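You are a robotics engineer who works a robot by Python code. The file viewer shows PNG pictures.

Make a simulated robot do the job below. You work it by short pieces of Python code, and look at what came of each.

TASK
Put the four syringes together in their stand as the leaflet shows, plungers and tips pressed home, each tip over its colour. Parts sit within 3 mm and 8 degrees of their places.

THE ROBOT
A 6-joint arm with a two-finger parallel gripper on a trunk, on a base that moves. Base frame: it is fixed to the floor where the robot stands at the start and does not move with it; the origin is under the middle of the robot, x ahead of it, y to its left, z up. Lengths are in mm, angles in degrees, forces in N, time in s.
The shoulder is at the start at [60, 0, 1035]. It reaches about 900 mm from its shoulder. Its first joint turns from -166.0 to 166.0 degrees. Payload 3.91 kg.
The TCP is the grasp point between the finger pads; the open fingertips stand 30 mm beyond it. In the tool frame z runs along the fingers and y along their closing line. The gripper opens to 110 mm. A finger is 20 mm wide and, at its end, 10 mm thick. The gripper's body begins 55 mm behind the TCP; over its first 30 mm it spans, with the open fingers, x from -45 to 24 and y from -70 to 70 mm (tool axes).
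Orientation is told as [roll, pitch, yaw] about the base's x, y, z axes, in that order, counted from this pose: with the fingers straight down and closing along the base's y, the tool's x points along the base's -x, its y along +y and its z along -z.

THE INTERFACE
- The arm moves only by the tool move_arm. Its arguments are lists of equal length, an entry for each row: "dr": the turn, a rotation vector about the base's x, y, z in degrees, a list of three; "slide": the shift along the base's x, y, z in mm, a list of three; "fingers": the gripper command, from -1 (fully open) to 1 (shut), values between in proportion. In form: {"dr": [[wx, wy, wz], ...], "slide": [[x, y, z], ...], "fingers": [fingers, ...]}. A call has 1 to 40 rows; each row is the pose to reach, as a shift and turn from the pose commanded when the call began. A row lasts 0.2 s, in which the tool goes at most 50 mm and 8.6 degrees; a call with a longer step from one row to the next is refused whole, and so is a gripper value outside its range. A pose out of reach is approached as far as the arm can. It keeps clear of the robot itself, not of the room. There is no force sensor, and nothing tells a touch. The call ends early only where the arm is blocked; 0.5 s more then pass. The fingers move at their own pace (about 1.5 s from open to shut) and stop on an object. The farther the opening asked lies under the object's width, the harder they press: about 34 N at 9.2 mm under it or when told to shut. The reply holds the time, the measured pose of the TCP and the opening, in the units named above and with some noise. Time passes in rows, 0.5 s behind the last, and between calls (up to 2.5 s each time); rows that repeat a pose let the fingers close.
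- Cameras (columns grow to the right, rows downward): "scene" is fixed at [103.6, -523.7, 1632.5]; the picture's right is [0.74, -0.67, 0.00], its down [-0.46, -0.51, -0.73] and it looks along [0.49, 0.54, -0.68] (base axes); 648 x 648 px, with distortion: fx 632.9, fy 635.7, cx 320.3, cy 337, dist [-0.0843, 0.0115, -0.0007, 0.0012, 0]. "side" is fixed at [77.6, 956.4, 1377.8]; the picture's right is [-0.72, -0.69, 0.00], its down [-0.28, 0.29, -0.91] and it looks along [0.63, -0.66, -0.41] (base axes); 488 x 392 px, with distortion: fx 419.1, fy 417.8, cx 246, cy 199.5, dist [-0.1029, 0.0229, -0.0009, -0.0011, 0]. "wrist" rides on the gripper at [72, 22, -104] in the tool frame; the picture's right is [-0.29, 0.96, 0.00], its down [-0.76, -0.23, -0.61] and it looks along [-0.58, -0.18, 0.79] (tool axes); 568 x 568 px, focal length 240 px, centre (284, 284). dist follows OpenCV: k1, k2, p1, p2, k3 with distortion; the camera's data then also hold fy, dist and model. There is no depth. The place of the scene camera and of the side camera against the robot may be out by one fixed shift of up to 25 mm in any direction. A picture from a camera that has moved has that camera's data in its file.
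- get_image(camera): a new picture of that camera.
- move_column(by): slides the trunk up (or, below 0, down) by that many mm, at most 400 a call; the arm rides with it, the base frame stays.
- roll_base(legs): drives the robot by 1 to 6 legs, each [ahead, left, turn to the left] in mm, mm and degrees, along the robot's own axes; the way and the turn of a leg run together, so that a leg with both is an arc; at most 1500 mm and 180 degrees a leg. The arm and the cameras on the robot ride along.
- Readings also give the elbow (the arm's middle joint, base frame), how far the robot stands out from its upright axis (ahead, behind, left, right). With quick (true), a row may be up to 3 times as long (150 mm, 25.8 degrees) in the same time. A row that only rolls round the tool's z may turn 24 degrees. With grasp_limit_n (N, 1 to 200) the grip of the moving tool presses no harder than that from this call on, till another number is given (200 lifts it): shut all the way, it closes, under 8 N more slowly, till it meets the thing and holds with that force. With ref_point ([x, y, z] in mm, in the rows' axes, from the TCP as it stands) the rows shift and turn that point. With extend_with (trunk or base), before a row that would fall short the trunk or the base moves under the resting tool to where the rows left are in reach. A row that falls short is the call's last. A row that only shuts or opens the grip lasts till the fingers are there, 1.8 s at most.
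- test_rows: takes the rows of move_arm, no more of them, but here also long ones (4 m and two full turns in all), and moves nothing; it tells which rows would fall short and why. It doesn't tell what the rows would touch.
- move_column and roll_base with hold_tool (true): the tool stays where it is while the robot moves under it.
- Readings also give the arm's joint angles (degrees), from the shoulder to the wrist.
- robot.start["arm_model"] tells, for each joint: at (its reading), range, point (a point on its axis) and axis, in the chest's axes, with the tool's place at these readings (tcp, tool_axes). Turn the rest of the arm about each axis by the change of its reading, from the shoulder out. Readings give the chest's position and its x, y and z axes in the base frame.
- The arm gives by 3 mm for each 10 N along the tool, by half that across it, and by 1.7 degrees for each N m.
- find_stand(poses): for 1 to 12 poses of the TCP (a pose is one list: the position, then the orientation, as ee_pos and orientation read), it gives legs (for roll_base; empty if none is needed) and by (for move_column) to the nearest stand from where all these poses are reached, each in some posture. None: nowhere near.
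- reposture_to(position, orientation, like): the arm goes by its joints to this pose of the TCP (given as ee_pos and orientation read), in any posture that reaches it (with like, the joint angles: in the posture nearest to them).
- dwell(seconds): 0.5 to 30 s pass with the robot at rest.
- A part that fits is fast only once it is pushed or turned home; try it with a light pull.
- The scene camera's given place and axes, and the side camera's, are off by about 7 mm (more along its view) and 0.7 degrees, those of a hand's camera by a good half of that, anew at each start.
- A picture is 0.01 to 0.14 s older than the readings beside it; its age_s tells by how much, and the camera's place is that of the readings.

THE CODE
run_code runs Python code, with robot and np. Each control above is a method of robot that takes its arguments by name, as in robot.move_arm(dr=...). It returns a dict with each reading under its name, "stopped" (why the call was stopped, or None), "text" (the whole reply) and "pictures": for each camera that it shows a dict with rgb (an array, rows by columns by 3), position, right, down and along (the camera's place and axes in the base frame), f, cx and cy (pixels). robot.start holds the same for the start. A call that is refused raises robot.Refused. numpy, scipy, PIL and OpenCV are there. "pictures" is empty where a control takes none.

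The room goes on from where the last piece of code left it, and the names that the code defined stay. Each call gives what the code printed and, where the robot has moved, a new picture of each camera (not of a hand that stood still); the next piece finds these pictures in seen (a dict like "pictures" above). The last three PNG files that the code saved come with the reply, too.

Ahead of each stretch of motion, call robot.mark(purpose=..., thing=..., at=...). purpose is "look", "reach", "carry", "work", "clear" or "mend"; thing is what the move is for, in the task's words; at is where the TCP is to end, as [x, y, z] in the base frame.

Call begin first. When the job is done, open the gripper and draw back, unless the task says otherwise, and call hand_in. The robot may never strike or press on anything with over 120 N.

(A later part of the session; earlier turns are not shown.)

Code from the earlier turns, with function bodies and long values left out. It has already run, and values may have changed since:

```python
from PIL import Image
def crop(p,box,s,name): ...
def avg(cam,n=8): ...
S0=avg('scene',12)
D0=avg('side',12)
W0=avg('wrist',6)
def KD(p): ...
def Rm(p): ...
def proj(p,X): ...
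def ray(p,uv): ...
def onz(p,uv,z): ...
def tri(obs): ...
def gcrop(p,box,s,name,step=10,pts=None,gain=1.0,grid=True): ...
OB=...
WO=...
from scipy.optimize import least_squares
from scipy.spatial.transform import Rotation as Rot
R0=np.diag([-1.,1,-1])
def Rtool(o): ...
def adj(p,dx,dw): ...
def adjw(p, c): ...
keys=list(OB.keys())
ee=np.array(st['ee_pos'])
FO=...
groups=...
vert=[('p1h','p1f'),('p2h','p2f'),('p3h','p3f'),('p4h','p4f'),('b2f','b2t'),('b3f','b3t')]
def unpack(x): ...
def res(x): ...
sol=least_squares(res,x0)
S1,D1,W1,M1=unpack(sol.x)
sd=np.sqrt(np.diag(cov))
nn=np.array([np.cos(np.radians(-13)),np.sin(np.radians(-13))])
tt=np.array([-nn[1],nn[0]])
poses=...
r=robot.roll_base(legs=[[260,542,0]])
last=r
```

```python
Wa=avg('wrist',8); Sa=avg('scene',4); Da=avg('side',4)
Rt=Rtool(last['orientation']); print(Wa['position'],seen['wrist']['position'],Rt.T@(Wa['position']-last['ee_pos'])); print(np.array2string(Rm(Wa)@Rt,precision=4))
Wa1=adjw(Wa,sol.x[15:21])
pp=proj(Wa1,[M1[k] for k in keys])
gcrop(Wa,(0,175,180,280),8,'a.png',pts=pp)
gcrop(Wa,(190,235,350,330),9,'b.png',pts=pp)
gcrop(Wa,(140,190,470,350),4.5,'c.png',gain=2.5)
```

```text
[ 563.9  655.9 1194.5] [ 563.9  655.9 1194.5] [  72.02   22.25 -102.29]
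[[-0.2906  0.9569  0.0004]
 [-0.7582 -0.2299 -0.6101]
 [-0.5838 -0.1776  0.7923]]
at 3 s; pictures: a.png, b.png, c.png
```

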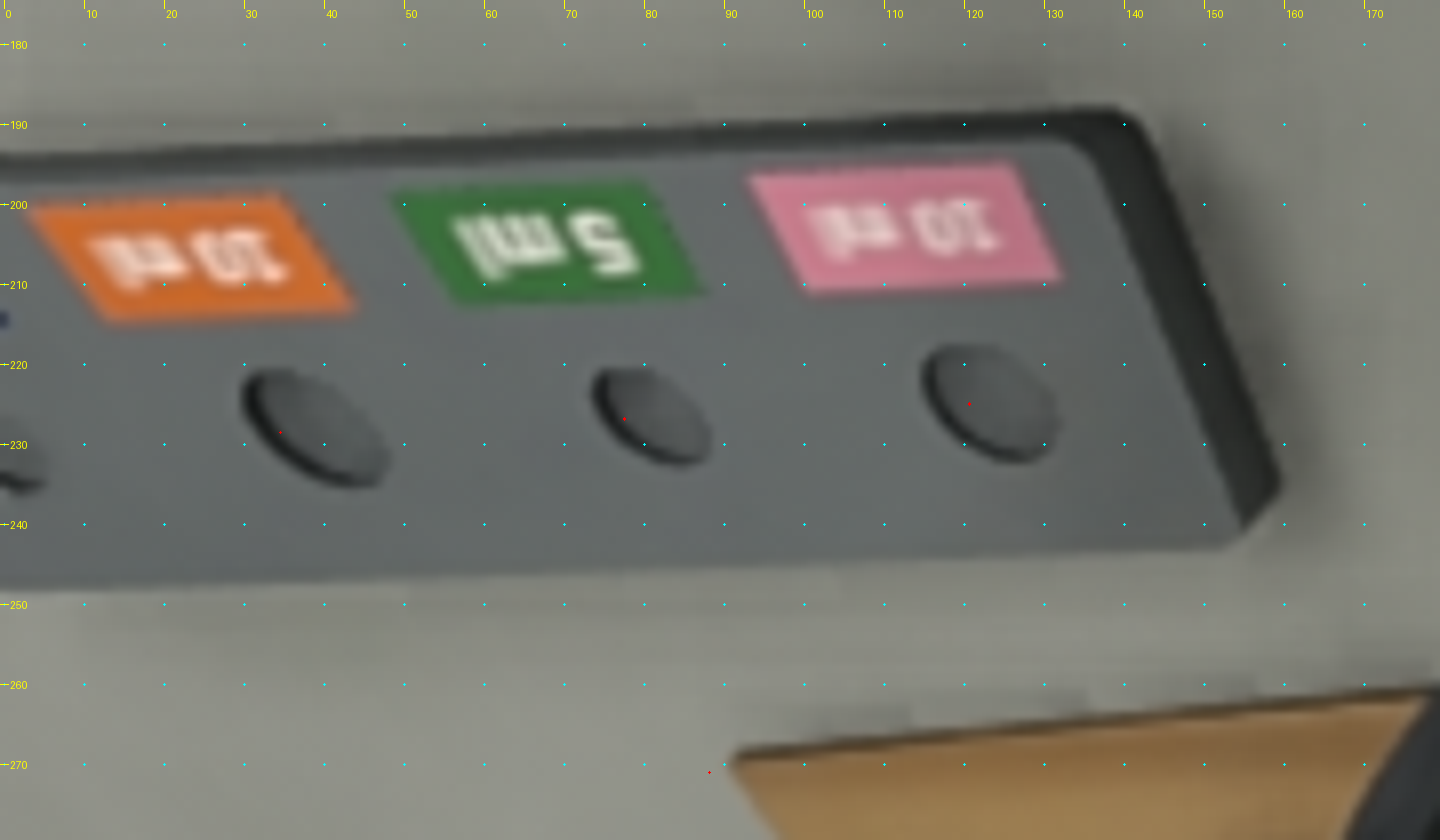

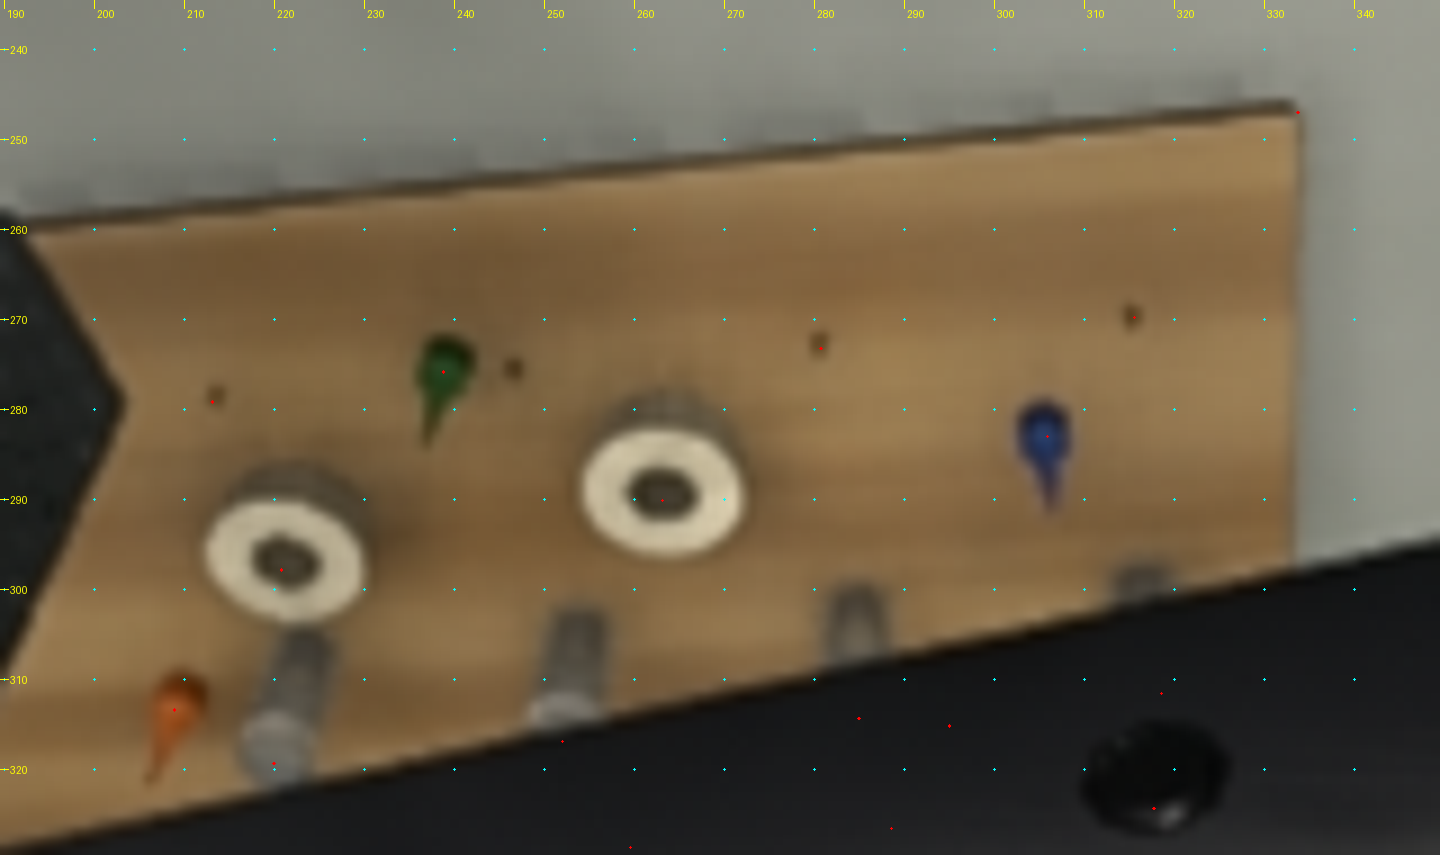

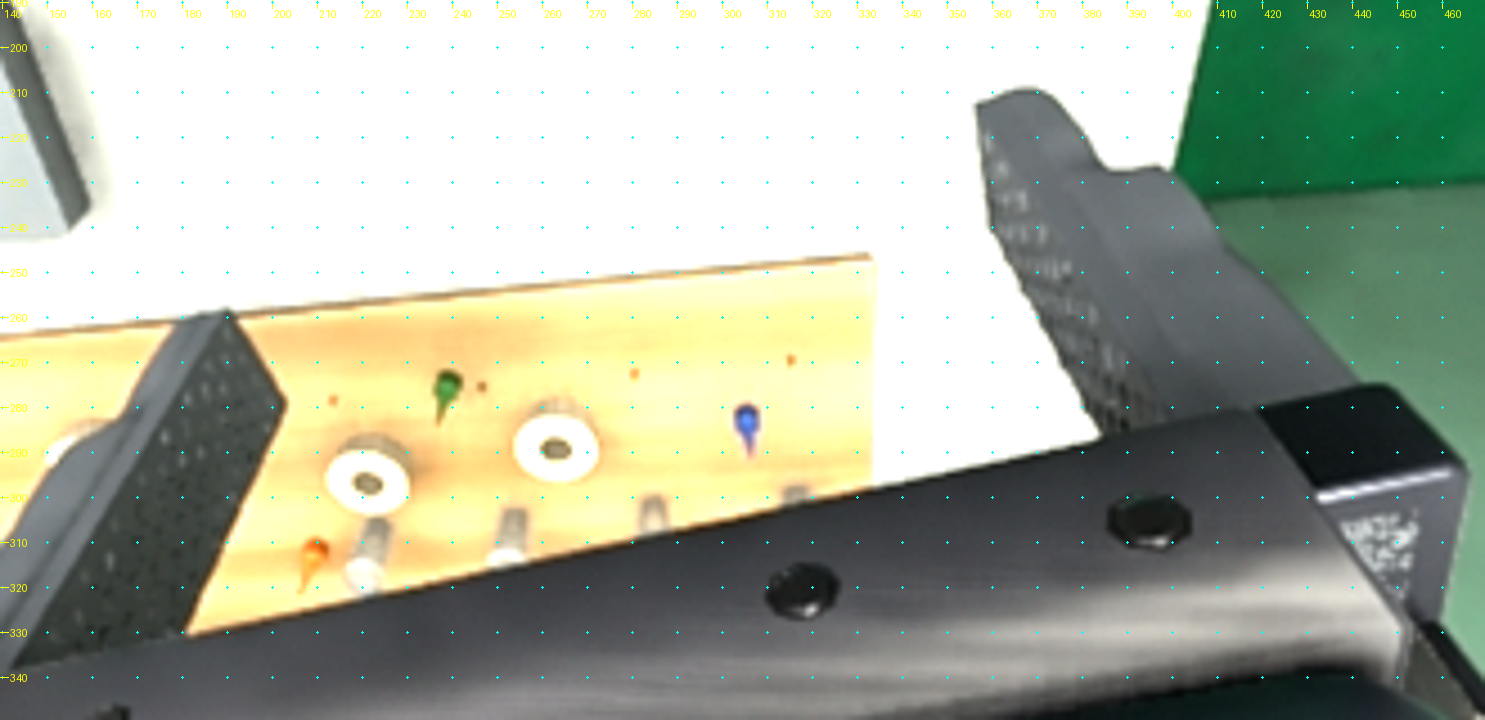

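```python
# nominal mount (camera rows in tool axes)
al=np.array([-0.5838,-0.1776,0.7923]); al/=np.linalg.norm(al)
rg=np.cross([0,0,-1.],al); rg/=np.linalg.norm(rg); 
if rg[1]<0: rg=-rg
dn=np.cross(al,rg); RCT=np.array([rg,dn,al]); print(np.array2string(RCT,precision=4))
CAMP=np.array([72,21.9,-103.5])
CT={'position':CAMP,'right':rg,'down':dn,'along':al,'f':W0['f'],'cx':W0['cx'],'cy':W0['cy']}
FT=[((10,-55,30),(190.3,258.7)),((-10,-55,30),(203.3,279)),((10,55,30),(356.2,212.3)),((-10,55,30),(359.5,241))]
print(proj(CT,[a for a,b in FT]))
VW=[(W0,WO),(Wa,{'s3':(38.9,228.0),'s2':(80.9,226.5),'s1':(123.2,224.8),'k2':(90.8,269.7),'k1':(333.6,247.2),'d1':(315.3,269.7),'d2':(280.5,272.7),'d4':(213.5,278.5),'r1':(263.1,289.3),'r2':(221.2,297.0),'tb':(305.5,282.8),'tg':(238.8,275.5),'to':(209.3,312.8)})]
def unpack(x):
    sh=x[:3]; S=adj(S0,sh+x[3:6],x[6:9]); D=adj(D0,sh+x[9:12],x[12:15]); n=len(keys)
    M={k:x[21+3*i:24+3*i] for i,k in enumerate(keys)}
    o=21+3*n; Ws=[adjw(adj(v[0],x[o+6*i:o+6*i+3],x[o+6*i+3:o+6*i+6]),x[15:21]) for i,v in enumerate(VW)]
    return S,D,Ws,M
def res(x):
    S,D,Ws,M=unpack(x); r=[x[:3]/13,x[3:6]/5,x[6:9]/.45,x[9:12]/5,x[12:15]/.45,x[15:18]/2.5,x[18:21]/.25]
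    o=21+3*len(keys); r.append((x[o:].reshape(-1,6)/[.3,.3,.3,.05,.05,.05]).ravel())
    ks=list(OB); X=np.array([M[k] for k in ks])
    r.append((proj(S,X)-[OB[k][0] for k in ks]).ravel()/.3); r.append((proj(D,X)-[OB[k][1] for k in ks]).ravel()/.3)
    for W,(v,ob) in zip(Ws,VW): r.append((proj(W,[M[k] for k in ob])-list(ob.values())).ravel()/.4)
    for c,X,uv in FO: r.append((proj(S if c=='S' else D,X)[0]-uv)/1.2)
    r.append((proj(adjw(CT,x[15:21]),[a for a,b in FT])-[b for a,b in FT]).ravel()/1.0)
    for g in groups:
        z=np.array([M[k][2] for k in g]); r.append((z-z.mean())/.3)
    for a,b in vert: r.append((M[a][:2]-M[b][:2])/.3)
    return np.concatenate(r)
def solve():
    global sol,S1,D1,Ws,M1,sd,MC
    x0=np.r_[sol.x[:21],np.concatenate([M1[k] for k in keys]),np.zeros(6*len(VW))]
    sol=least_squares(res,x0); print('cost',sol.cost,len(sol.fun),sol.x[:21])
    S1,D1,Ws,M1=unpack(sol.x); sd=np.sqrt(np.diag(np.linalg.inv(sol.jac.T@sol.jac))); MC=sol.x[15:21].copy(); print('mount',MC,sd[15:21])
solve()
for i,k in enumerate(keys): print(k,M1[k],sd[21+3*i:24+3*i])
print(proj(adjw(CT,MC),[a for a,b in FT])-[b for a,b in FT])
for W,(v,ob) in zip(Ws,VW): print((proj(W,[M1[k] for k in ob])-list(ob.values())).T)
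```

```text
[[-0.291   0.9567  0.    ]
 [-0.758  -0.2306 -0.6102]
 [-0.5838 -0.1776  0.7923]]
[[198.33 258.18]
 [212.66 281.74]
 [371.71 209.72]
 [374.24 240.23]]
cost 24.050231719677395 274 [  4.04   4.71 -17.89  -2.26   1.28  -3.16  -0.4    0.29  -0.04   2.85  -0.59   0.51   0.02   0.11  -0.44   7.62   0.77  -5.     0.05  -0.02  -0.32]
mount [ 7.62  0.77 -5.    0.05 -0.02 -0.32] [0.44 0.6  0.77 0.17 0.1  0.07]
p1h [962.6  620.17 899.43] [1.51 1.11 1.47]
p1f [962.62 620.26 827.5 ] [1.51 1.11 1.58]
p2h [951.03 556.38 914.28] [1.43 1.1  1.45]
p2f [951.1  556.46 827.56] [1.44 1.1  1.58]
p3h [939.36 492.18 914.35] [1.36 1.06 1.44]
p3f [939.35 492.19 827.62] [1.37 1.07 1.58]
p4h [928.06 428.31 899.4 ] [1.35 1.06 1.46]
p4f [928.09 428.29 827.64] [1.35 1.07 1.57]
c1 [893.09 632.68 859.96] [1.43 1.1  1.38]
c2 [881.82 568.5  859.98] [1.37 1.1  1.37]
c3 [870.18 504.48 860.05] [1.31 1.1  1.37]
c4 [858.64 441.09 860.02] [1.28 1.12 1.37]
tb [842.41 621.86 829.25] [1.26 0.97 1.35]
tp [919.33 579.74 829.24] [1.48 1.14 1.38]
tg [790.4 505.2 829.2] [1.11 0.96 1.33]
to [862.82 406.1  829.3 ] [1.25 1.1  1.35]
r1 [827.78 541.08 839.38] [1.17 0.98 1.27]
r2 [822.74 455.37 839.39] [1.13 0.99 1.27]
r3 [783.11 343.23 839.41] [1.15 1.1  1.27]
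r4 [842.78 293.41 839.32] [1.3  1.19 1.29]
d1 [819.75 646.02 826.47] [1.24 0.95 1.28]
d2 [808.56 581.86 826.48] [1.19 0.95 1.28]
d4 [785.19 454.27 826.53] [1.09 0.97 1.25]
k1 [784.26 686.39 822.98] [1.2  0.93 1.22]
k2 [703.75 236.51 822.95] [1.01 1.14 1.18]
b1f [916.09 364.22 826.12] [1.47 1.22 1.51]
b2f [904.44 300.31 826.05] [1.36 1.17 1.51]
b3f [892.73 236.54 826.06] [1.39 1.22 1.52]
b4f [823.89 248.82 826.1 ] [1.3  1.21 1.49]
b2t [904.41 300.29 910.16] [1.36 1.17 1.47]
b3t [892.7  236.56 894.34] [1.39 1.22 1.5 ]
s1 [640.99 370.53 838.82] [0.89 0.89 0.97]
s2 [624.3  302.87 838.8 ] [0.9  0.98 0.97]
s3 [607.27 234.98 838.7 ] [0.91 1.05 0.97]
s4 [590.13 166.84 838.72] [0.95 0.92 0.98]
[[-0.45 -1.18]
 [ 0.92  1.5 ]
 [-0.1  -0.64]
 [ 0.12  0.07]]
[[ 0.15  0.12  0.   -0.03 -0.13 -0.17  0.16]
 [ 0.13  0.09  0.06  0.02  0.06 -0.09 -0.02]]
[[-0.16 -0.08 -0.03 -0.08 -0.21 -0.03  0.13  0.14  0.02  0.04  0.07  0.19  0.11]
 [ 0.12  0.03 -0.05  0.31 -0.11 -0.08  0.1  -0.01  0.13 -0.   -0.09 -0.13 -0.26]]
at 3 s; pictures: none, as the robot has not moved
```

```python
def tool_of(p):
    R=Rm(p).T@RCT; u,s,vt=np.linalg.svd(R); R=u@vt
    return p['position']-R@CAMP,R
def eul(R): return Rot.from_matrix(R@R0).as_euler('xyz',degrees=True)
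print(tool_of(W0)[0],eul(tool_of(W0)[1]),tool_of(Wa)[0],eul(tool_of(Wa)[1]))
cmd={'p':(tool_of(Wa)[0]+np.array(last['ee_pos']))/2,'yaw':0.1,'w':110.}
LOG=[]
def plan(wps,acc=700.,blend=25.):
    # wps: list of (pos, yaw or None, width or None, speed)
    P=[cmd['p'].copy()];Y=[cmd['yaw']];Wd=[cmd['w']];V=[]
    for p,y,w,v in wps:
        P.append(np.array(p,float));Y.append(Y[-1] if y is None else y);Wd.append(Wd[-1] if w is None else w);V.append(v)
    Q=np.c_[np.array(P),Y,Wd]
    L=[max(np.linalg.norm(Q[i+1,:3]-Q[i,:3]),1e-3) for i in range(len(V))]
    pts=[];vs=[]
    rb=[0]+[min(blend,L[i]*.45,L[i+1]*.45) for i in range(len(V)-1)]+[0]
    for i in range(len(V)):
        a=Q[i]+(Q[i+1]-Q[i])*rb[i]/L[i]; b=Q[i+1]-(Q[i+1]-Q[i])*rb[i+1]/L[i]
        n=max(4,int(L[i]*2))
        for s in np.linspace(0,1,n,endpoint=False): pts.append(a+(b-a)*s); vs.append(V[i])
        if i<len(V)-1:
            c=Q[i+1]+(Q[i+2]-Q[i+1])*rb[i+1]/L[i+1]
            for s in np.linspace(0,1,40,endpoint=False):
                pts.append((1-s)**2*b+2*s*(1-s)*Q[i+1]+s*s*c); vs.append(V[i]*(1-s)+V[i+1]*s)
    pts.append(Q[-1]); vs.append(V[-1]); pts=np.array(pts); vs=np.array(vs,float)
    ds=np.maximum(np.linalg.norm(np.diff(pts[:,:3],axis=0),axis=1),np.abs(np.diff(pts[:,3]))*5.6)+1e-6
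    vs[0]=vs[-1]=4
    for i in range(len(ds)): vs[i+1]=min(vs[i+1],np.sqrt(vs[i]**2+2*acc*ds[i]))
    for i in range(len(ds))[::-1]: vs[i]=min(vs[i],np.sqrt(vs[i+1]**2+2*acc*ds[i]))
    T=np.r_[0,np.cumsum(ds/((vs[1:]+vs[:-1])/2))]
    n=max(1,int(np.ceil(T[-1]/.2))); ts=np.linspace(0,T[-1],n+1)[1:]
    return np.array([np.interp(ts,T,pts[:,j]) for j in range(5)]).T
def send(rows,**kw):
    global last
    rows=np.array(rows)
    r=robot.move_arm(dr=[[0,0,float(q[3]-cmd['yaw'])] for q in rows],slide=[[float(x) for x in q[:3]-cmd['p']] for q in rows],fingers=[float(np.clip(1-q[4]/55,-1,1)) for q in rows],**kw)
    cmd['p']=rows[-1,:3].copy();cmd['yaw']=rows[-1,3];cmd['w']=rows[-1,4]; last=r
    LOG.append((dict(cmd),r['ee_pos'],r['orientation'],r['gripper_width']))
    print('t',r['t'],'rows',len(rows),'cmd',cmd['p'],round(cmd['yaw'],1),'err',np.array(r['ee_pos'])-cmd['p'],'ori',r['orientation'],'w',r['gripper_width'],'STOPPED '+str(r['stopped']) if r['stopped'] else '')
    if r['stopped']: print(r['text']); raise RuntimeError('stopped')
    return r
def go(wps,acc=700.,blend=25.,**kw): return send(plan(wps,acc,blend),**kw)
def look(n=6):
    W=avg('wrist',n); tp,R=tool_of(W); W['tp']=tp; W['R']=R; W['cmd']=dict(cmd); W['ee']=np.array(last['ee_pos'])
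    print('cam-tool minus cmd',tp-cmd['p'],'ori',eul(R)); return W
YAW=-12.
tgt=np.r_[M1['p3h'][:2],965]
robot.mark(purpose='reach',thing='10 ml plunger',at=[float(x) for x in tgt])
go([(tgt+[-20,9,30],YAW,40,220),(tgt,YAW,40,120)])
Wb=look()
gcrop(Wb,(100,100,470,350),4,'a.png',pts=proj(adjw(Wb,MC),[M1[k] for k in keys]),step=20)
```

```text
[ 380.9    82.64 1091.15] [0.01 0.12 0.01] [ 635.57  633.94 1090.79] [-0.12  0.21  0.13]
t 6.4 rows 11 cmd [939.36 492.18 965.  ] -12.0 err [-0.26 -2.38  0.4 ] ori [0.0, 0.1, -11.9] w 40.5 
cam-tool minus cmd [-1.48 -3.19 -1.2 ] ori [ -0.08   0.27 -11.99]
at 6 s; pictures: scene, wrist, side, a.png
```

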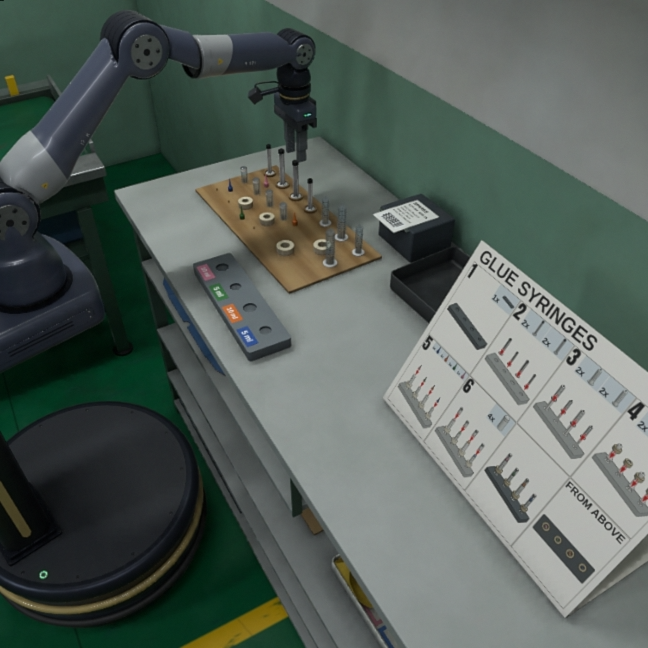

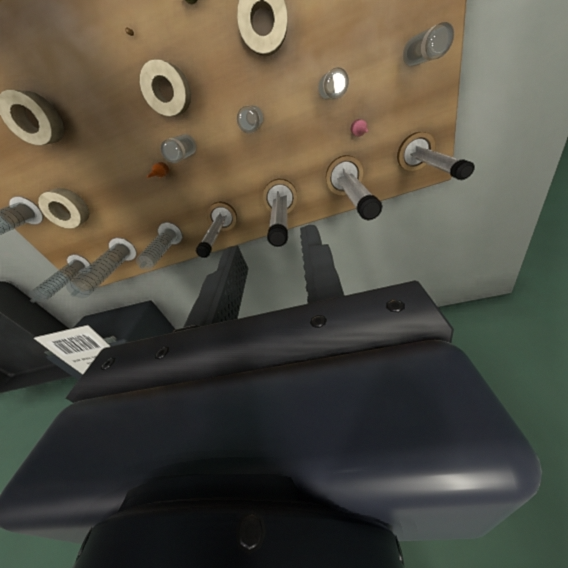

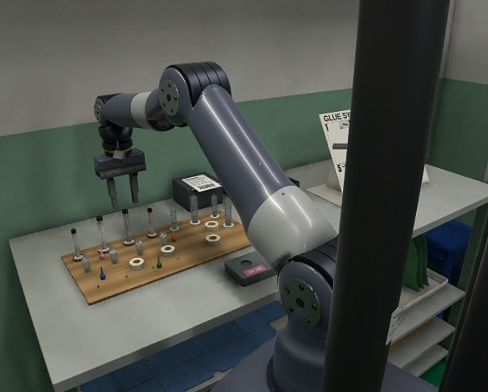

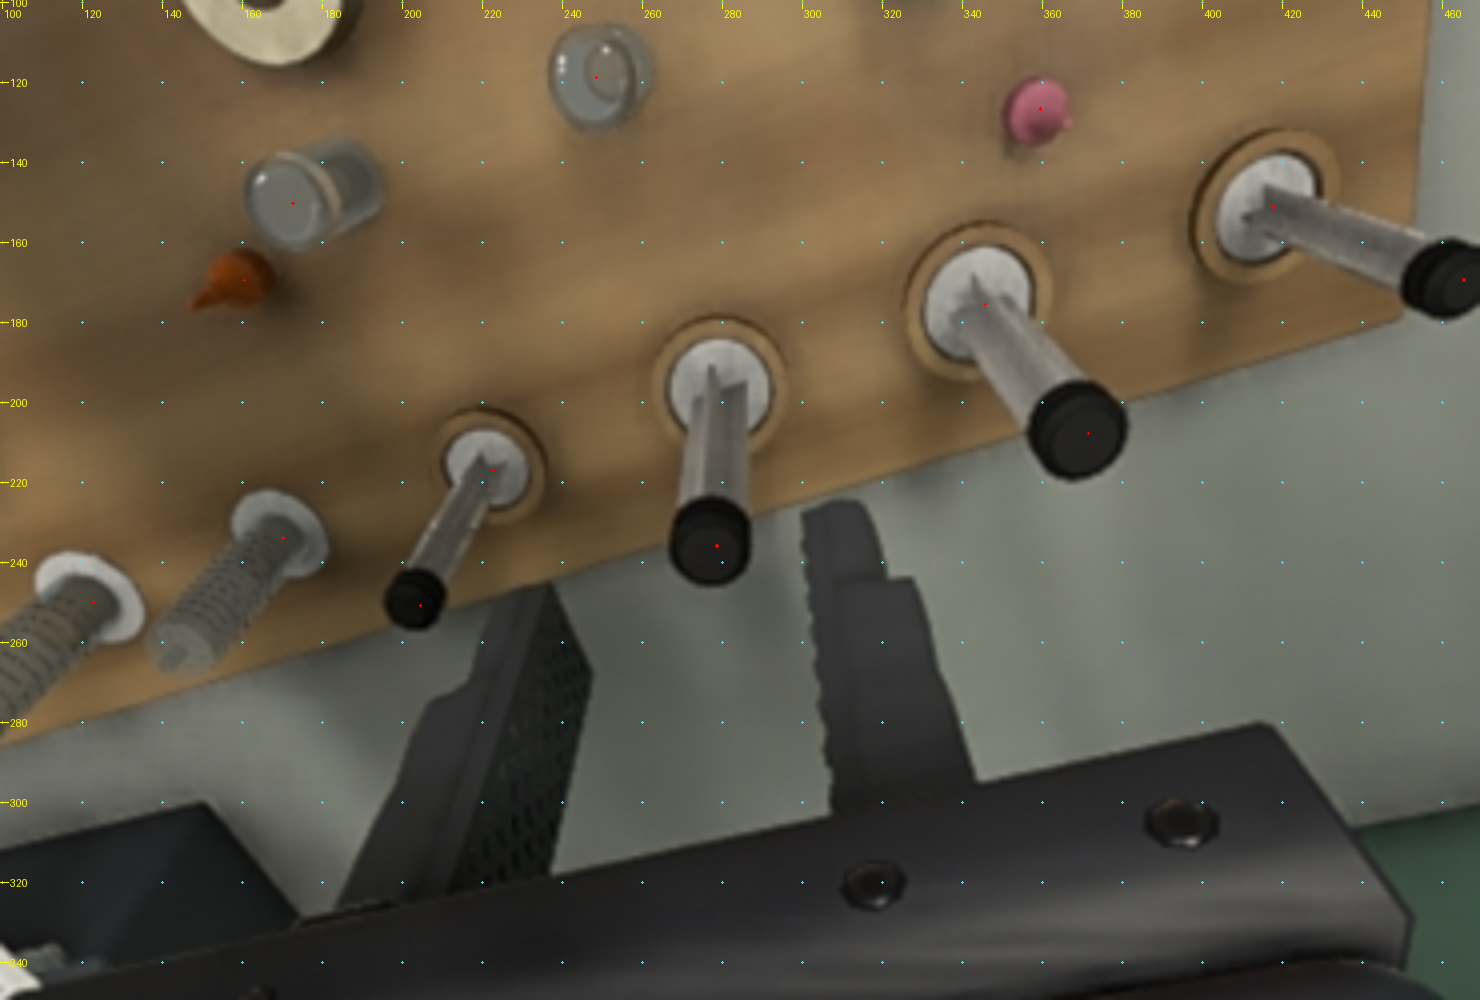

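```python
from scipy.ndimage import map_coordinates, gaussian_filter
def gray(p): return (p['f32'] if 'f32' in p else p['rgb'].astype(np.float32))
def circ(c,r,th): return np.c_[c[0]+r*np.cos(th),c[1]+r*np.sin(th),np.full(len(th),c[2])]
def edges(p,pts,nrm,half,sign,chan=None):
    im=gray(p); s=np.arange(-half,half+.01,.1)
    U=pts[:,None,:]+nrm[:,None,:]*s[None,:,None]
    if chan is None: chan=np.array([.33,.34,.33])
    g=im@np.array(chan,np.float32)
    f=lambda d: map_coordinates(g,[U[...,1]+d*nrm[:,None,1],U[...,0]+d*nrm[:,None,0]],order=3,mode='nearest')
    G=f(.5)-f(-.5)
    G=np.abs(G) if sign==0 else -sign*G   # sign=+1: bright inside
    i=G.argmax(1); ok=(i>0)&(i<len(s)-1)
    return pts+nrm*s[i][:,None],G[np.arange(len(i)),i]*ok
def fitc(p,c,r,sign=1,arcs=None,fixr=False,half=(3,1.8,1.2),chan=None,ming=4,n=72):
    c=np.array(c,float); th=np.linspace(0,2*np.pi,n,endpoint=False)
    if arcs: th=np.concatenate([np.radians(np.arange(a,b,360/n)) for a,b in arcs])
    for h in half:
        pts=proj(p,circ(c,r,th)); tg=proj(p,circ(c,r,th+.01))-pts; nr=np.c_[tg[:,1],-tg[:,0]]; nr/=np.linalg.norm(nr,axis=1,keepdims=True)
        nr*=np.sign(np.sum(nr*(pts-proj(p,c)),1))[:,None]
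        E,g=edges(p,pts,nr,h,sign,chan); m=g>max(ming,.25*np.median(g)); E=E[m]
        XY=onz(p,E,c[2])[:,:2]; w=np.sqrt(np.minimum(g[m]/np.median(g[m]),1.5))
        f=lambda q:(np.linalg.norm(XY-q[:2],axis=1)-(r if fixr else q[2]))*w
        s=least_squares(f,[c[0],c[1],r],loss='cauchy',f_scale=.15); c[:2]=s.x[:2]; r=r if fixr else s.x[2]
    return {'c':c,'r':r,'uv':proj(p,c)[0],'mad':float(np.median(np.abs(s.fun))),'n':int(m.sum()),'E':E}
def show(p,fits,name,s=8,pad=10,gain=1.3,extra=None):
    ims=[]
    for f in fits:
        o=proj(p,circ(f['c'],f['r'],np.linspace(0,6.283,40,endpoint=False))); u,v=f['uv']; h=int(np.abs(o-f['uv']).max()+pad)
        im=gcrop(p,(int(u)-h,int(v)-h,int(u)+h,int(v)+h),360/(2*h),None,pts=np.r_[o,[f['uv']]],grid=False,gain=gain); ims.append(im)
    nc=min(4,len(ims)); out=Image.new('RGB',(360*nc,360*((len(ims)+nc-1)//nc)))
    for i,im in enumerate(ims): out.paste(im,(360*(i%nc),360*(i//nc)))
    out.save(name)
Wb1=adjw(Wb,MC); F={}
for k,r0 in [('p1f',8.7),('p2f',10.2),('p3f',10.2),('p4f',8.7),('b1f',11),('b2f',12.5),('b3f',11),('b4f',12.5),('r1',15),('r2',15),('r3',16.5),('r4',16.5)]:
    try:
        F[k]=fitc(Wb1,M1[k],r0,1,half=(4,2.5,1.5,1.2),chan=[0,0,1]); f=F[k]; print(k,f['c']-M1[k],round(f['r'],2),f['uv'],round(f['mad'],2),f['n'])
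    except Exception as e: print(k,e)
show(Wb1,list(F.values()),'a.png')
gcrop(Wb,(0,0,300,200),5,'b.png',pts=proj(Wb1,[M1[k] for k in keys]),step=20,gain=1.3)
gcrop(Wb,(0,180,200,310),7,'c.png',pts=proj(Wb1,[M1[k] for k in keys]),step=20,gain=1.3)
```

```text
p1f [-0.55 -1.78  0.  ] 10.35 [415.8  151.73] 0.05 62
p2f [-0.77 -1.68  0.  ] 12.3 [343.9  175.74] 0.08 59
p3f [-0.67 -1.17  0.  ] 12.32 [279.49 197.34] 0.07 59
p4f [-1.14 -1.01  0.  ] 10.36 [221.44 216.71] 0.13 61
b1f [-1.01 -0.23  0.  ] 12.86 [169.64 233.36] 0.1 59
b2f [-1.04  0.1   0.  ] 14.66 [122.14 249.23] 0.09 58
b3f [-0.96  0.26  0.  ] 12.88 [ 78.73 263.82] 0.12 56
b4f [-0.51  0.82  0.  ] 14.52 [ 25.68 210.5 ] 0.1 60
r1 [ 0.55 -1.19  0.  ] 16.44 [261.82  18.61] 0.05 50
r2 [ 0.27 -0.3   0.  ] 16.53 [162.47  88.79] 0.05 72
r3 [0.18 0.62 0.  ] 18.28 [ 24.68 118.53] 0.07 62
r4 [-0.54  1.08  0.  ] 18.37 [ 59.39 210.53] 0.12 72
at 6 s; pictures: a.png, b.png, c.png
```

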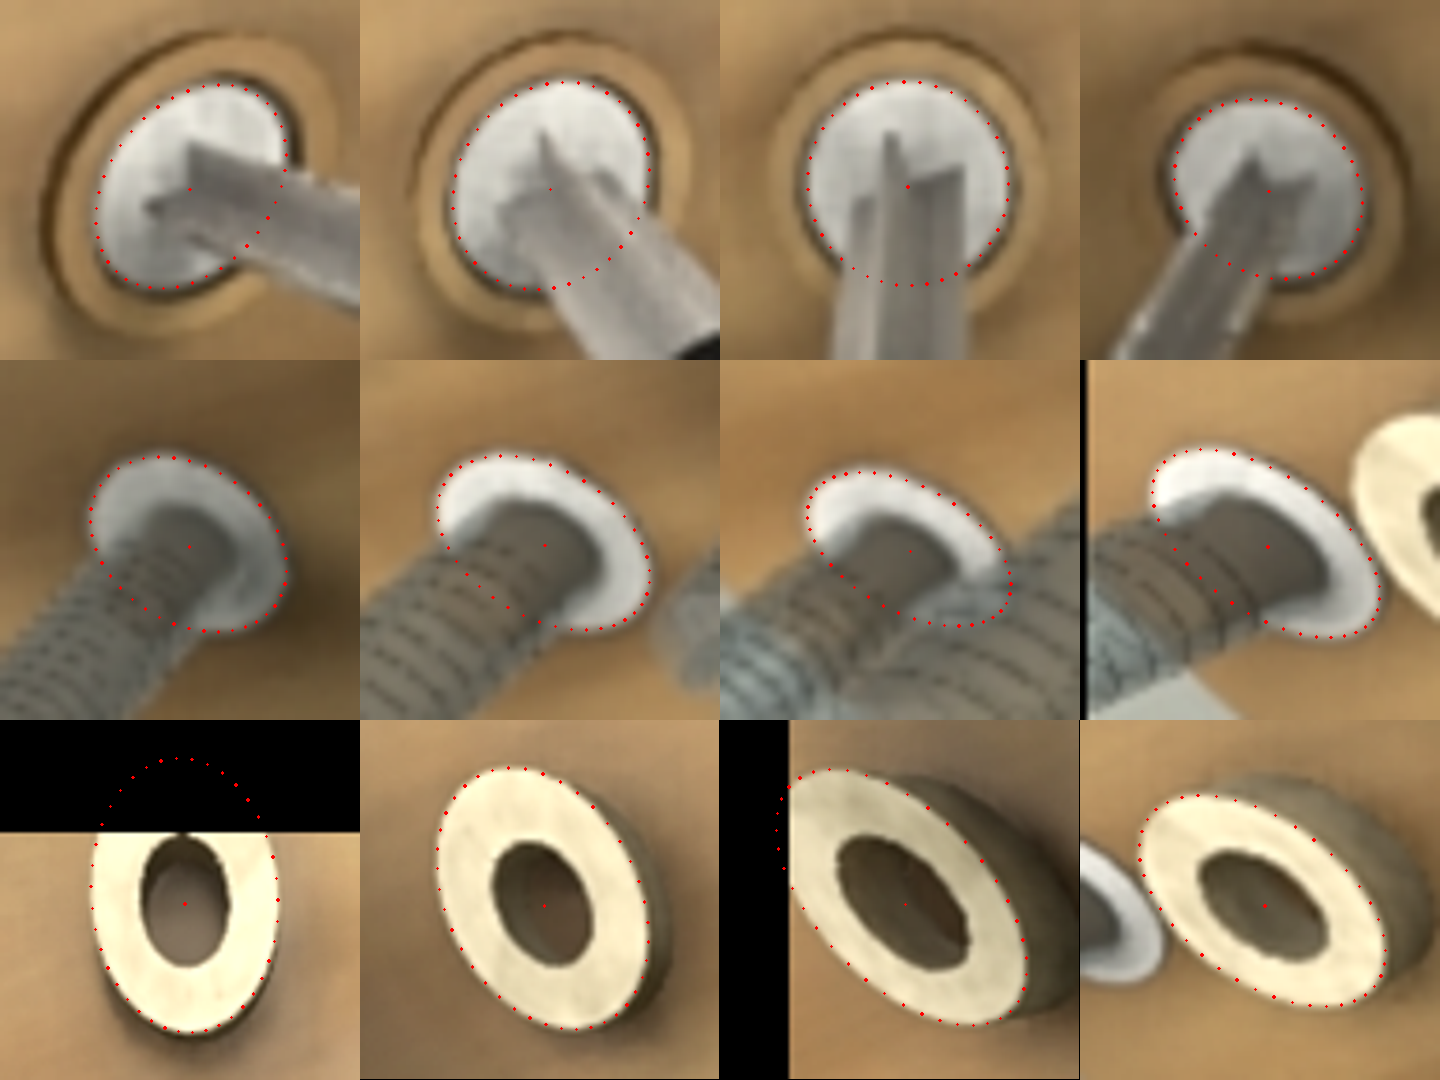

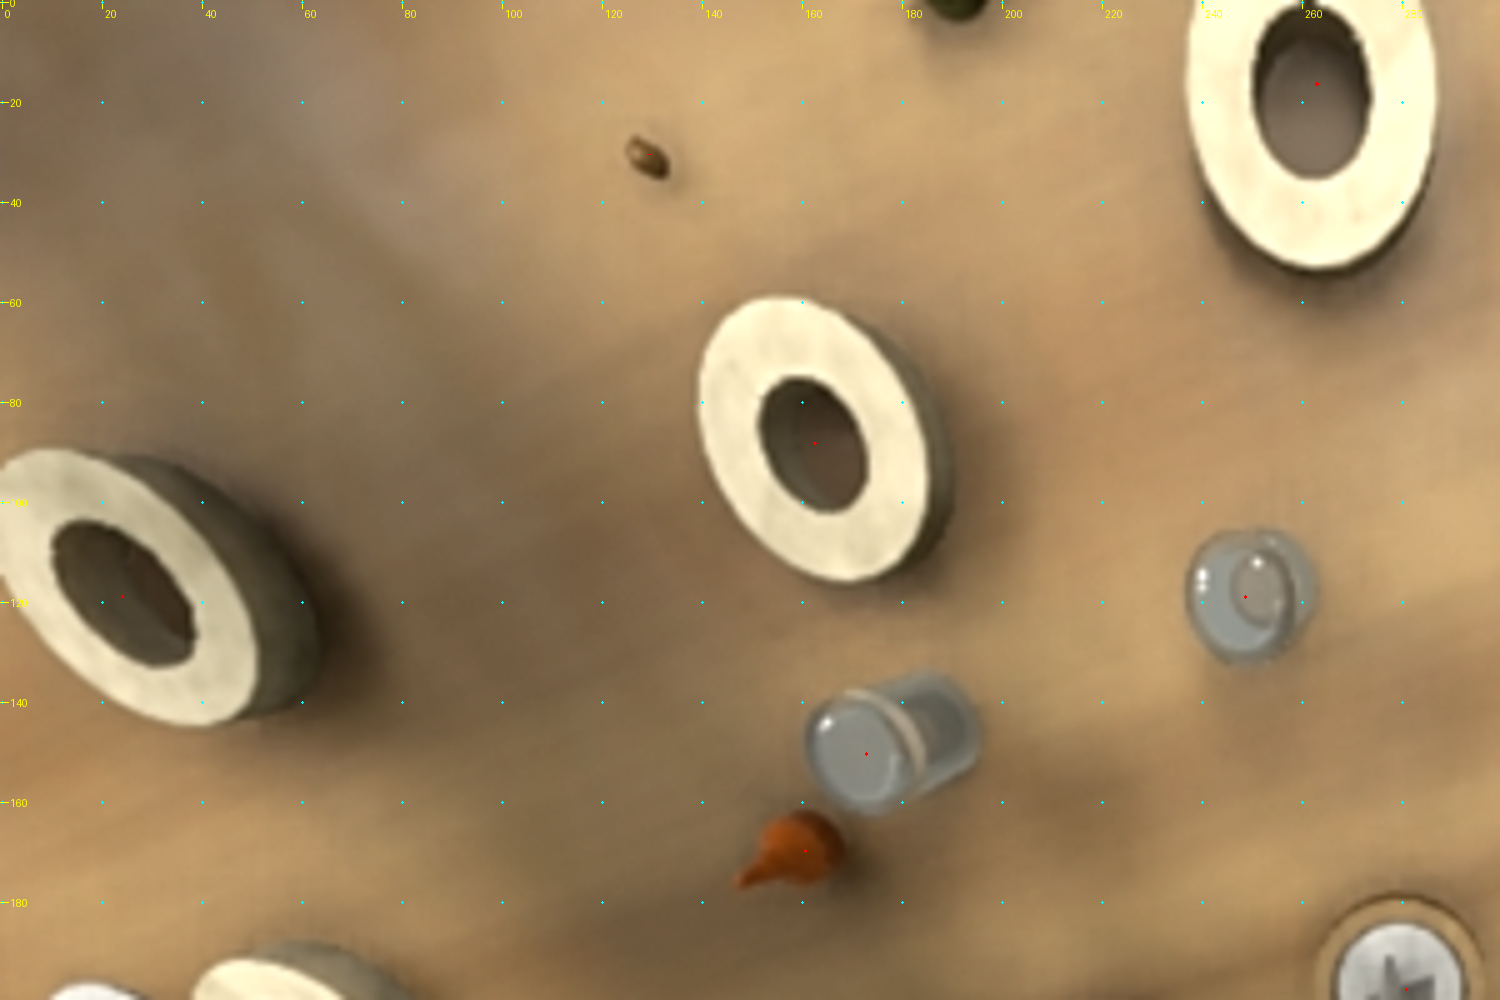

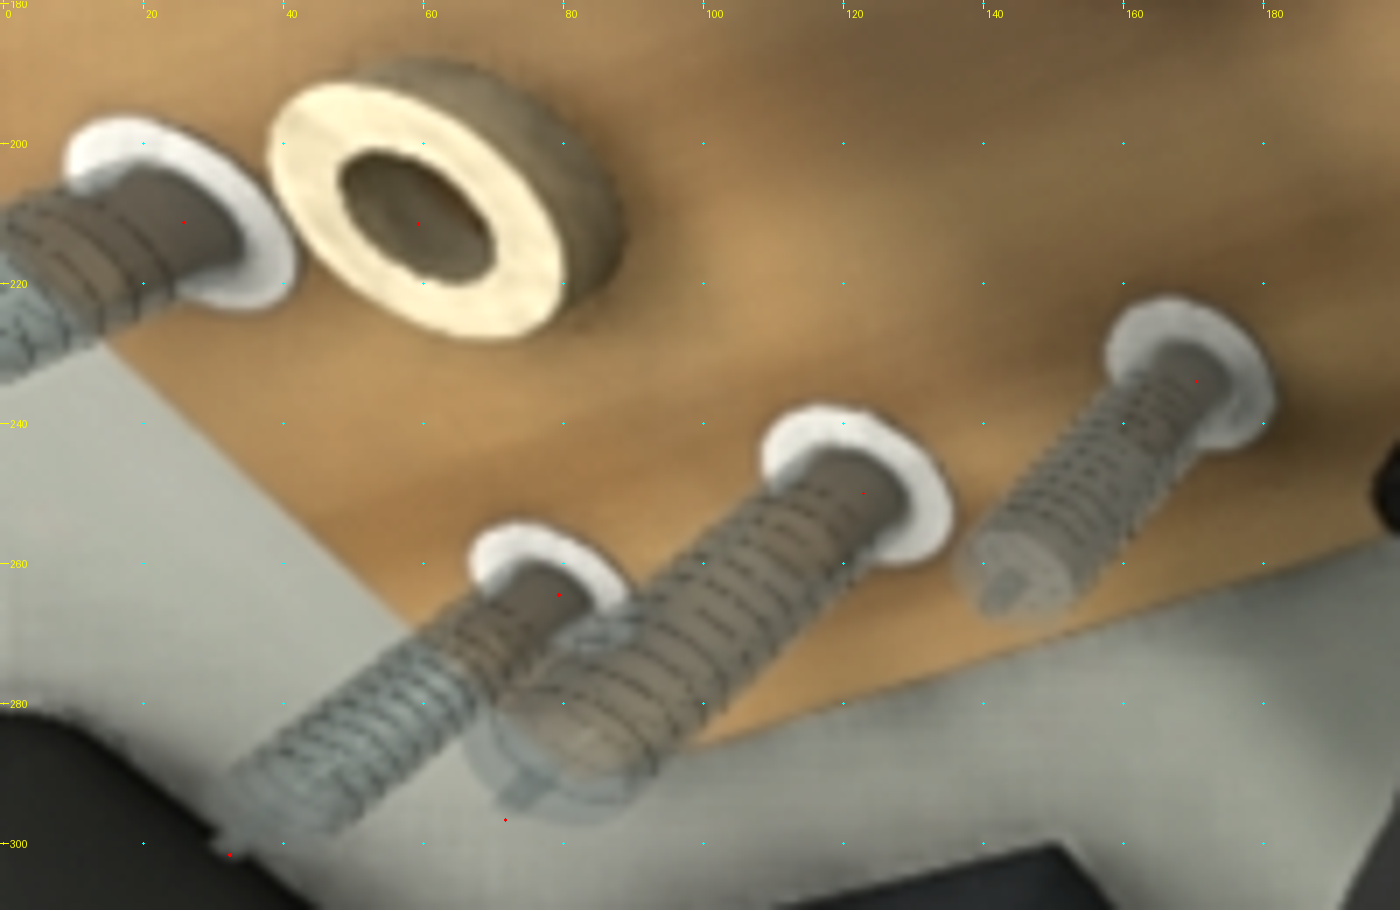

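```python
def hullpts(p,prof,c,n=90,tilt=(0,0)):
    th=np.linspace(0,2*np.pi,120,endpoint=False)
    P=np.concatenate([proj(p,circ([c[0]+tilt[0]*dz,c[1]+tilt[1]*dz,c[2]+dz],r,th)) for dz,r in prof])
    from scipy.spatial import ConvexHull
    h=ConvexHull(P); return P[h.vertices],h.equations
def fitsil(p,mk,q0,sign=-1,half=(3,1.8,1.2),chan=None,ming=4,mask=None,prior=None,n=80):
    # mk(q)->(profile,centre)
    q=np.array(q0,float)
    for h in half:
        V,eq=hullpts(p,*mk(q)); V=np.r_[V,V[:1]]; L=np.r_[0,np.cumsum(np.linalg.norm(np.diff(V,axis=0),axis=1))]
        s=np.linspace(0,L[-1],n,endpoint=False); pts=np.c_[np.interp(s,L,V[:,0]),np.interp(s,L,V[:,1])]
        nr=eq[(pts@eq[:,:2].T+eq[:,2]).argmax(1),:2]
        E,g=edges(p,pts,nr,h,sign,chan); m=g>max(ming,.25*np.median(g))
        if mask is not None: m&=mask(pts,nr)
        E=E[m]
        def f(x):
            V,eq=hullpts(p,*mk(x)); r=(E@eq[:,:2].T+eq[:,2]).max(1)
            return r if prior is None else np.r_[r,.2*(x-np.array(q0))/np.array(prior)]
        s=least_squares(f,q,loss='cauchy',f_scale=.2,diff_step=None,x_scale=1.0); q=s.x
    V,eq=hullpts(p,*mk(q))
    return {'q':q,'mad':float(np.median(np.abs(s.fun))),'n':len(E),'V':V,'E':E}
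def shows(p,fits,name,pad=8,gain=1.3,size=400):
    ims=[]
    for f in fits:
        V=f['V']; u,v=(V.max(0)+V.min(0))/2; h=int((V.max(0)-V.min(0)).max()/2+pad)
        ims.append(gcrop(p,(int(u)-h,int(v)-h,int(u)+h,int(v)+h),size/(2*h),None,pts=V[::3],grid=False,gain=gain))
    nc=min(4,len(ims)); out=Image.new('RGB',(size*nc,size*((len(ims)+nc-1)//nc)))
    for i,im in enumerate(ims): out.paste(im,(size*(i%nc),size*(i//nc)))
    if name: out.save(name)
    return out
HF=[]
ob={k:tuple(f['uv']) for k,f in F.items()}
for k in ['p1h','p2h','p3h','p4h']:
    z=M1[k][2]
    f=fitsil(Wb1,lambda q:([(-q[3]/2,q[2]),(q[3]/2,q[2])],[q[0],q[1],z]),[M1[k][0]-.7,M1[k][1]-1.3,6.5,7],half=(3,2,1.2)); HF.append(f)
    print(k,f['q'],f['mad'],f['n']); ob[k]=tuple(proj(Wb1,[f['q'][0],f['q'][1],z])[0])
shows(Wb1,HF,'a.png',gain=2)
ob['d4']=(129.3,31.0)
VW.append((Wb,ob))
FT+= [((10,-20.25,30),(236.8,245)),((-10,-20.25,30),(247.5,267.5)),((10,20.25,30),(299.6,227.3))]
solve()
for i,k in enumerate(keys): print(k,M1[k],sd[21+3*i:24+3*i])
print(proj(adjw(CT,MC),[a for a,b in FT])-[b for a,b in FT])
for W,(v,ob) in zip(Ws,VW): print((proj(W,[M1[k] for k in ob])-list(ob.values())).T)
print(sol.x[21+3*len(keys):].reshape(-1,6))
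SF=[]
for k,r0 in [('s1',13),('s2',11),('s3',13)]:
    f=fitc(Ws[1],M1[k],r0,-1,half=(2,1.5,1),ming=1.5); SF.append(f); print(k,f['c']-M1[k],f['r'],f['mad'],f['n'])
show(Ws[1],SF,'b.png')
```

```text
p1h [961.26 617.8    5.53   6.71] 0.0892290731631249 80
p2h [949.68 554.74   7.31   6.42] 0.05010989988876702 80
p3h [938.08 491.59   7.26   6.57] 0.09326363704558105 80
p4h [926.52 428.35   5.46   6.67] 0.09345291876687156 80
cost 32.23527589121279 320 [  5.72   5.89 -17.9   -3.2    1.02  -4.    -0.35   0.45  -0.14   4.04  -0.15   1.35  -0.     0.3   -0.61   7.97   1.34  -4.74   0.24  -0.08  -0.3 ]
mount [ 7.97  1.34 -4.74  0.24 -0.08 -0.3 ] [0.31 0.36 0.73 0.09 0.06 0.06]
p1h [962.5  619.14 897.54] [0.65 0.57 0.91]
p1f [962.51 619.32 825.9 ] [0.66 0.59 1.01]
p2h [950.74 555.31 912.51] [0.63 0.49 0.93]
p2f [950.79 555.38 825.93] [0.63 0.52 1.01]
p3h [938.99 491.34 912.56] [0.59 0.49 0.9 ]
p3f [938.96 491.28 826.  ] [0.6  0.52 1.01]
p4h [927.24 427.43 897.56] [0.57 0.54 0.89]
p4f [927.22 427.31 826.08] [0.59 0.56 1.  ]
c1 [893.   631.91 858.42] [0.94 0.76 0.93]
c2 [881.6  567.76 858.44] [0.9  0.76 0.93]
c3 [869.83 503.77 858.52] [0.87 0.76 0.93]
c4 [858.16 440.41 858.49] [0.84 0.77 0.92]
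tb [842.31 621.35 827.8 ] [0.82 0.65 0.93]
tp [918.91 578.9  827.76] [0.94 0.78 0.94]
tg [790.13 504.72 827.77] [0.74 0.66 0.91]
to [862.21 405.47 827.83] [0.78 0.71 0.92]
r1 [827.87 540.43 837.8 ] [0.55 0.49 0.84]
r2 [822.48 454.86 837.84] [0.54 0.5  0.83]
r3 [782.43 342.8  837.91] [0.56 0.63 0.83]
r4 [841.87 293.04 837.73] [0.59 0.72 0.84]
d1 [819.64 645.57 825.16] [0.82 0.65 0.89]
d2 [808.35 581.4  825.16] [0.78 0.65 0.89]
d4 [784.62 453.82 825.24] [0.55 0.5  0.84]
k1 [784.15 686.04 821.89] [0.82 0.65 0.91]
k2 [702.8  236.08 821.91] [0.68 0.77 0.88]
b1f [915.14 363.4  824.6 ] [0.64 0.67 0.92]
b2f [903.4  299.49 824.54] [0.63 0.7  0.92]
b3f [891.59 235.72 824.57] [0.64 0.77 0.92]
b4f [822.82 248.27 824.62] [0.61 0.78 0.9 ]
b2t [903.41 299.46 908.58] [0.67 0.72 1.  ]
b3t [891.58 235.74 892.79] [0.68 0.78 1.02]
s1 [640.37 370.18 838.08] [0.6  0.6  0.77]
s2 [623.53 302.54 838.09] [0.63 0.72 0.78]
s3 [606.35 234.63 838.02] [0.64 0.77 0.78]
s4 [589.2  166.67 838.03] [0.71 0.69 0.79]
[[-0.78 -1.24]
 [ 0.62  1.51]
 [-0.35 -0.93]
 [-0.05 -0.12]
 [ 0.7  -0.83]
 [ 1.58  1.5 ]
 [-1.08 -0.04]]
[[ 0.12  0.16 -0.02 -0.16 -0.16 -0.16  0.23]
 [ 0.02  0.06  0.09  0.13 -0.02 -0.07 -0.03]]
[[-0.07 -0.    0.01 -0.03 -0.34 -0.15  0.04  0.11 -0.05  0.07 -0.05  0.17  0.04]
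 [ 0.08  0.03 -0.    0.22 -0.01 -0.03  0.13 -0.08  0.21 -0.04 -0.06 -0.14 -0.33]]
[[-0.17  0.06  0.1   0.27 -0.    0.03  0.04 -0.    0.03 -0.05 -0.01 -0.08  0.14  0.04 -0.09 -0.08 -0.01]
 [-0.05 -0.03 -0.11 -0.06  0.    0.04 -0.06  0.02 -0.11 -0.01  0.03  0.12  0.01 -0.02  0.05  0.16  0.05]]
[[ 0.06  0.    0.01  0.   -0.   -0.02]
 [ 0.01 -0.09 -0.03 -0.02  0.01  0.  ]
 [ 0.01  0.14  0.12  0.01  0.    0.02]]
s1 [0.29 0.33 0.  ] 12.852474547917662 0.21726351769050897 72
s2 [0.2 0.2 0. ] 10.739999149993285 0.16848638355862736 72
s3 [0.36 0.27 0.  ] 12.872750346296232 0.1599989733720888 70
at 6 s; pictures: a.png, b.png
```

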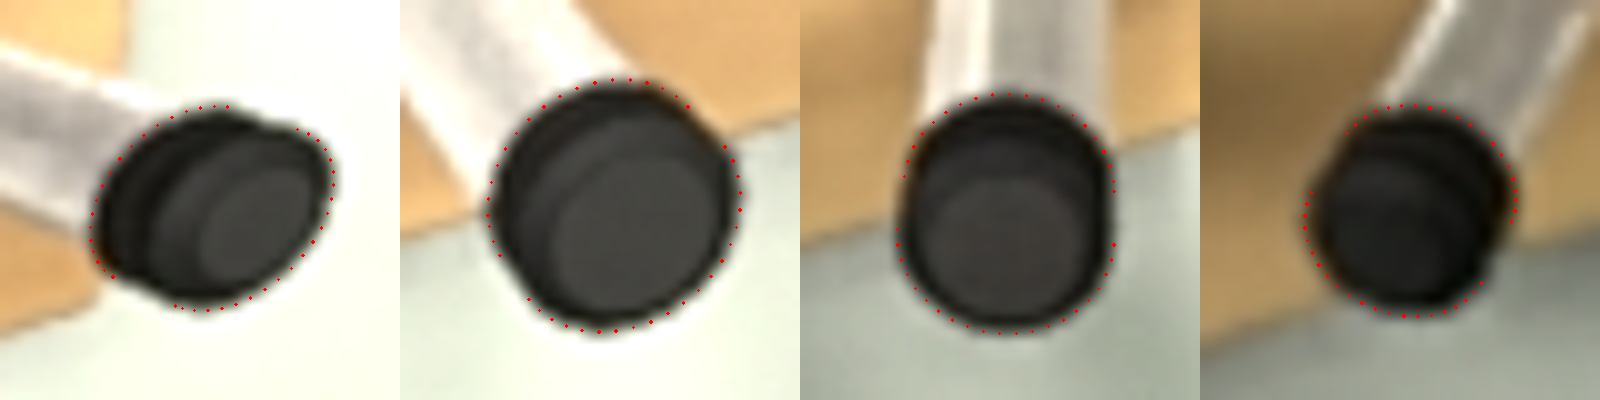

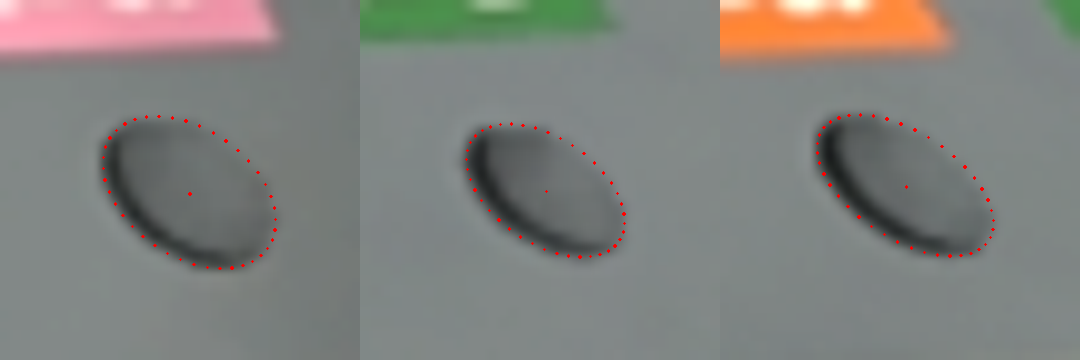

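```python
def WC(W): return adjw(W,MC)
err=Wb['tp']-cmd['p']
tgt=np.r_[(M1['p3h'][:2]+M1['p3f'][:2])/2,908]
robot.mark(purpose='reach',thing='10 ml plunger',at=[float(x) for x in tgt])
go([(tgt-err,YAW,30,90)])
Wc=look(); W=WC(Wc)
def head(W,c,r,h=6.6,fixh=True,half=(3,2,1.2),mask=None):
    z=c[2]
    return fitsil(W,lambda q:([(-h/2,q[2]),(h/2,q[2])],[q[0],q[1],z]),[c[0],c[1],r],half=half,mask=mask)
F={}
for k,r0 in [('p1f',10.4),('p2f',12.4),('p3f',12.4),('p4f',10.4),('b1f',12.9),('b2f',14.6),('b3f',12.9),('r4',18.3)]:
    F[k]=fitc(W,M1[k],r0,1,half=(3,2,1.2),chan=[0,0,1]); f=F[k]; print(k,f['c']-M1[k],round(f['r'],2),f['uv'],round(f['mad'],2),f['n'])
HF={}
for k,r0 in [('p1h',5.5),('p2h',7.3),('p3h',7.3),('p4h',5.5)]:
    f=head(W,M1[k],r0); HF[k]=f; print(k,f['q'][:2]-M1[k][:2],f['q'][2],f['mad'])
print('head in tool',Wc['R'].T@(np.r_[HF['p3h']['q'][:2],M1['p3h'][2]]-Wc['tp']),'foot in tool',Wc['R'].T@(F['p3f']['c']-Wc['tp']))
gcrop(Wc,(200,170,360,330),7,'a.png',gain=1.8)
shows(W,list(HF.values()),'b.png',gain=2)
```

```text
t 7.9 rows 4 cmd [940.46 494.5  909.2 ] -12.0 err [-0.66 -1.3   1.3 ] ori [-0.3, 0.3, -12.0] w 30.2 
cam-tool minus cmd [-1.27 -2.5   0.5 ] ori [ -0.26   0.32 -11.89]
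p1f [-0.02  0.51  0.  ] 10.48 [444.83 164.3 ] 0.04 62
p2f [-0.09  0.03  0.  ] 12.5 [353.78 193.09] 0.07 58
p3f [ 0.03 -0.36  0.  ] 12.5 [274.46 218.31] 0.06 58
p4f [-0.19 -0.6   0.  ] 10.44 [204.8  240.12] 0.1 61
b1f [-0.03 -0.36  0.  ] 12.89 [144.24 258.4 ] 0.07 60
b2f [-0.05 -0.31  0.  ] 14.66 [ 89.71 275.59] 0.08 59
b3f [ 0.1  -0.38  0.  ] 12.92 [ 40.76 291.14] 0.15 62
r4 [-0.11 -0.29  0.  ] 18.49 [  6.61 233.9 ] 0.1 48
p1h [-0.15  0.33] 5.758599245693893 0.10558457238309904
p2h [-0.05 -0.03] 7.516245427419029 0.0983344354411031
p3h [-0.14 -0.16] 7.436844923375298 0.09777185494696283
p4h [-0.21 -0.25] 5.617518506169724 0.09719719729151244
head in tool [ 0.18 -0.89 -2.85] foot in tool [-0.49 -0.72 83.71]
at 8 s; pictures: scene, wrist, side, a.png, b.png
```

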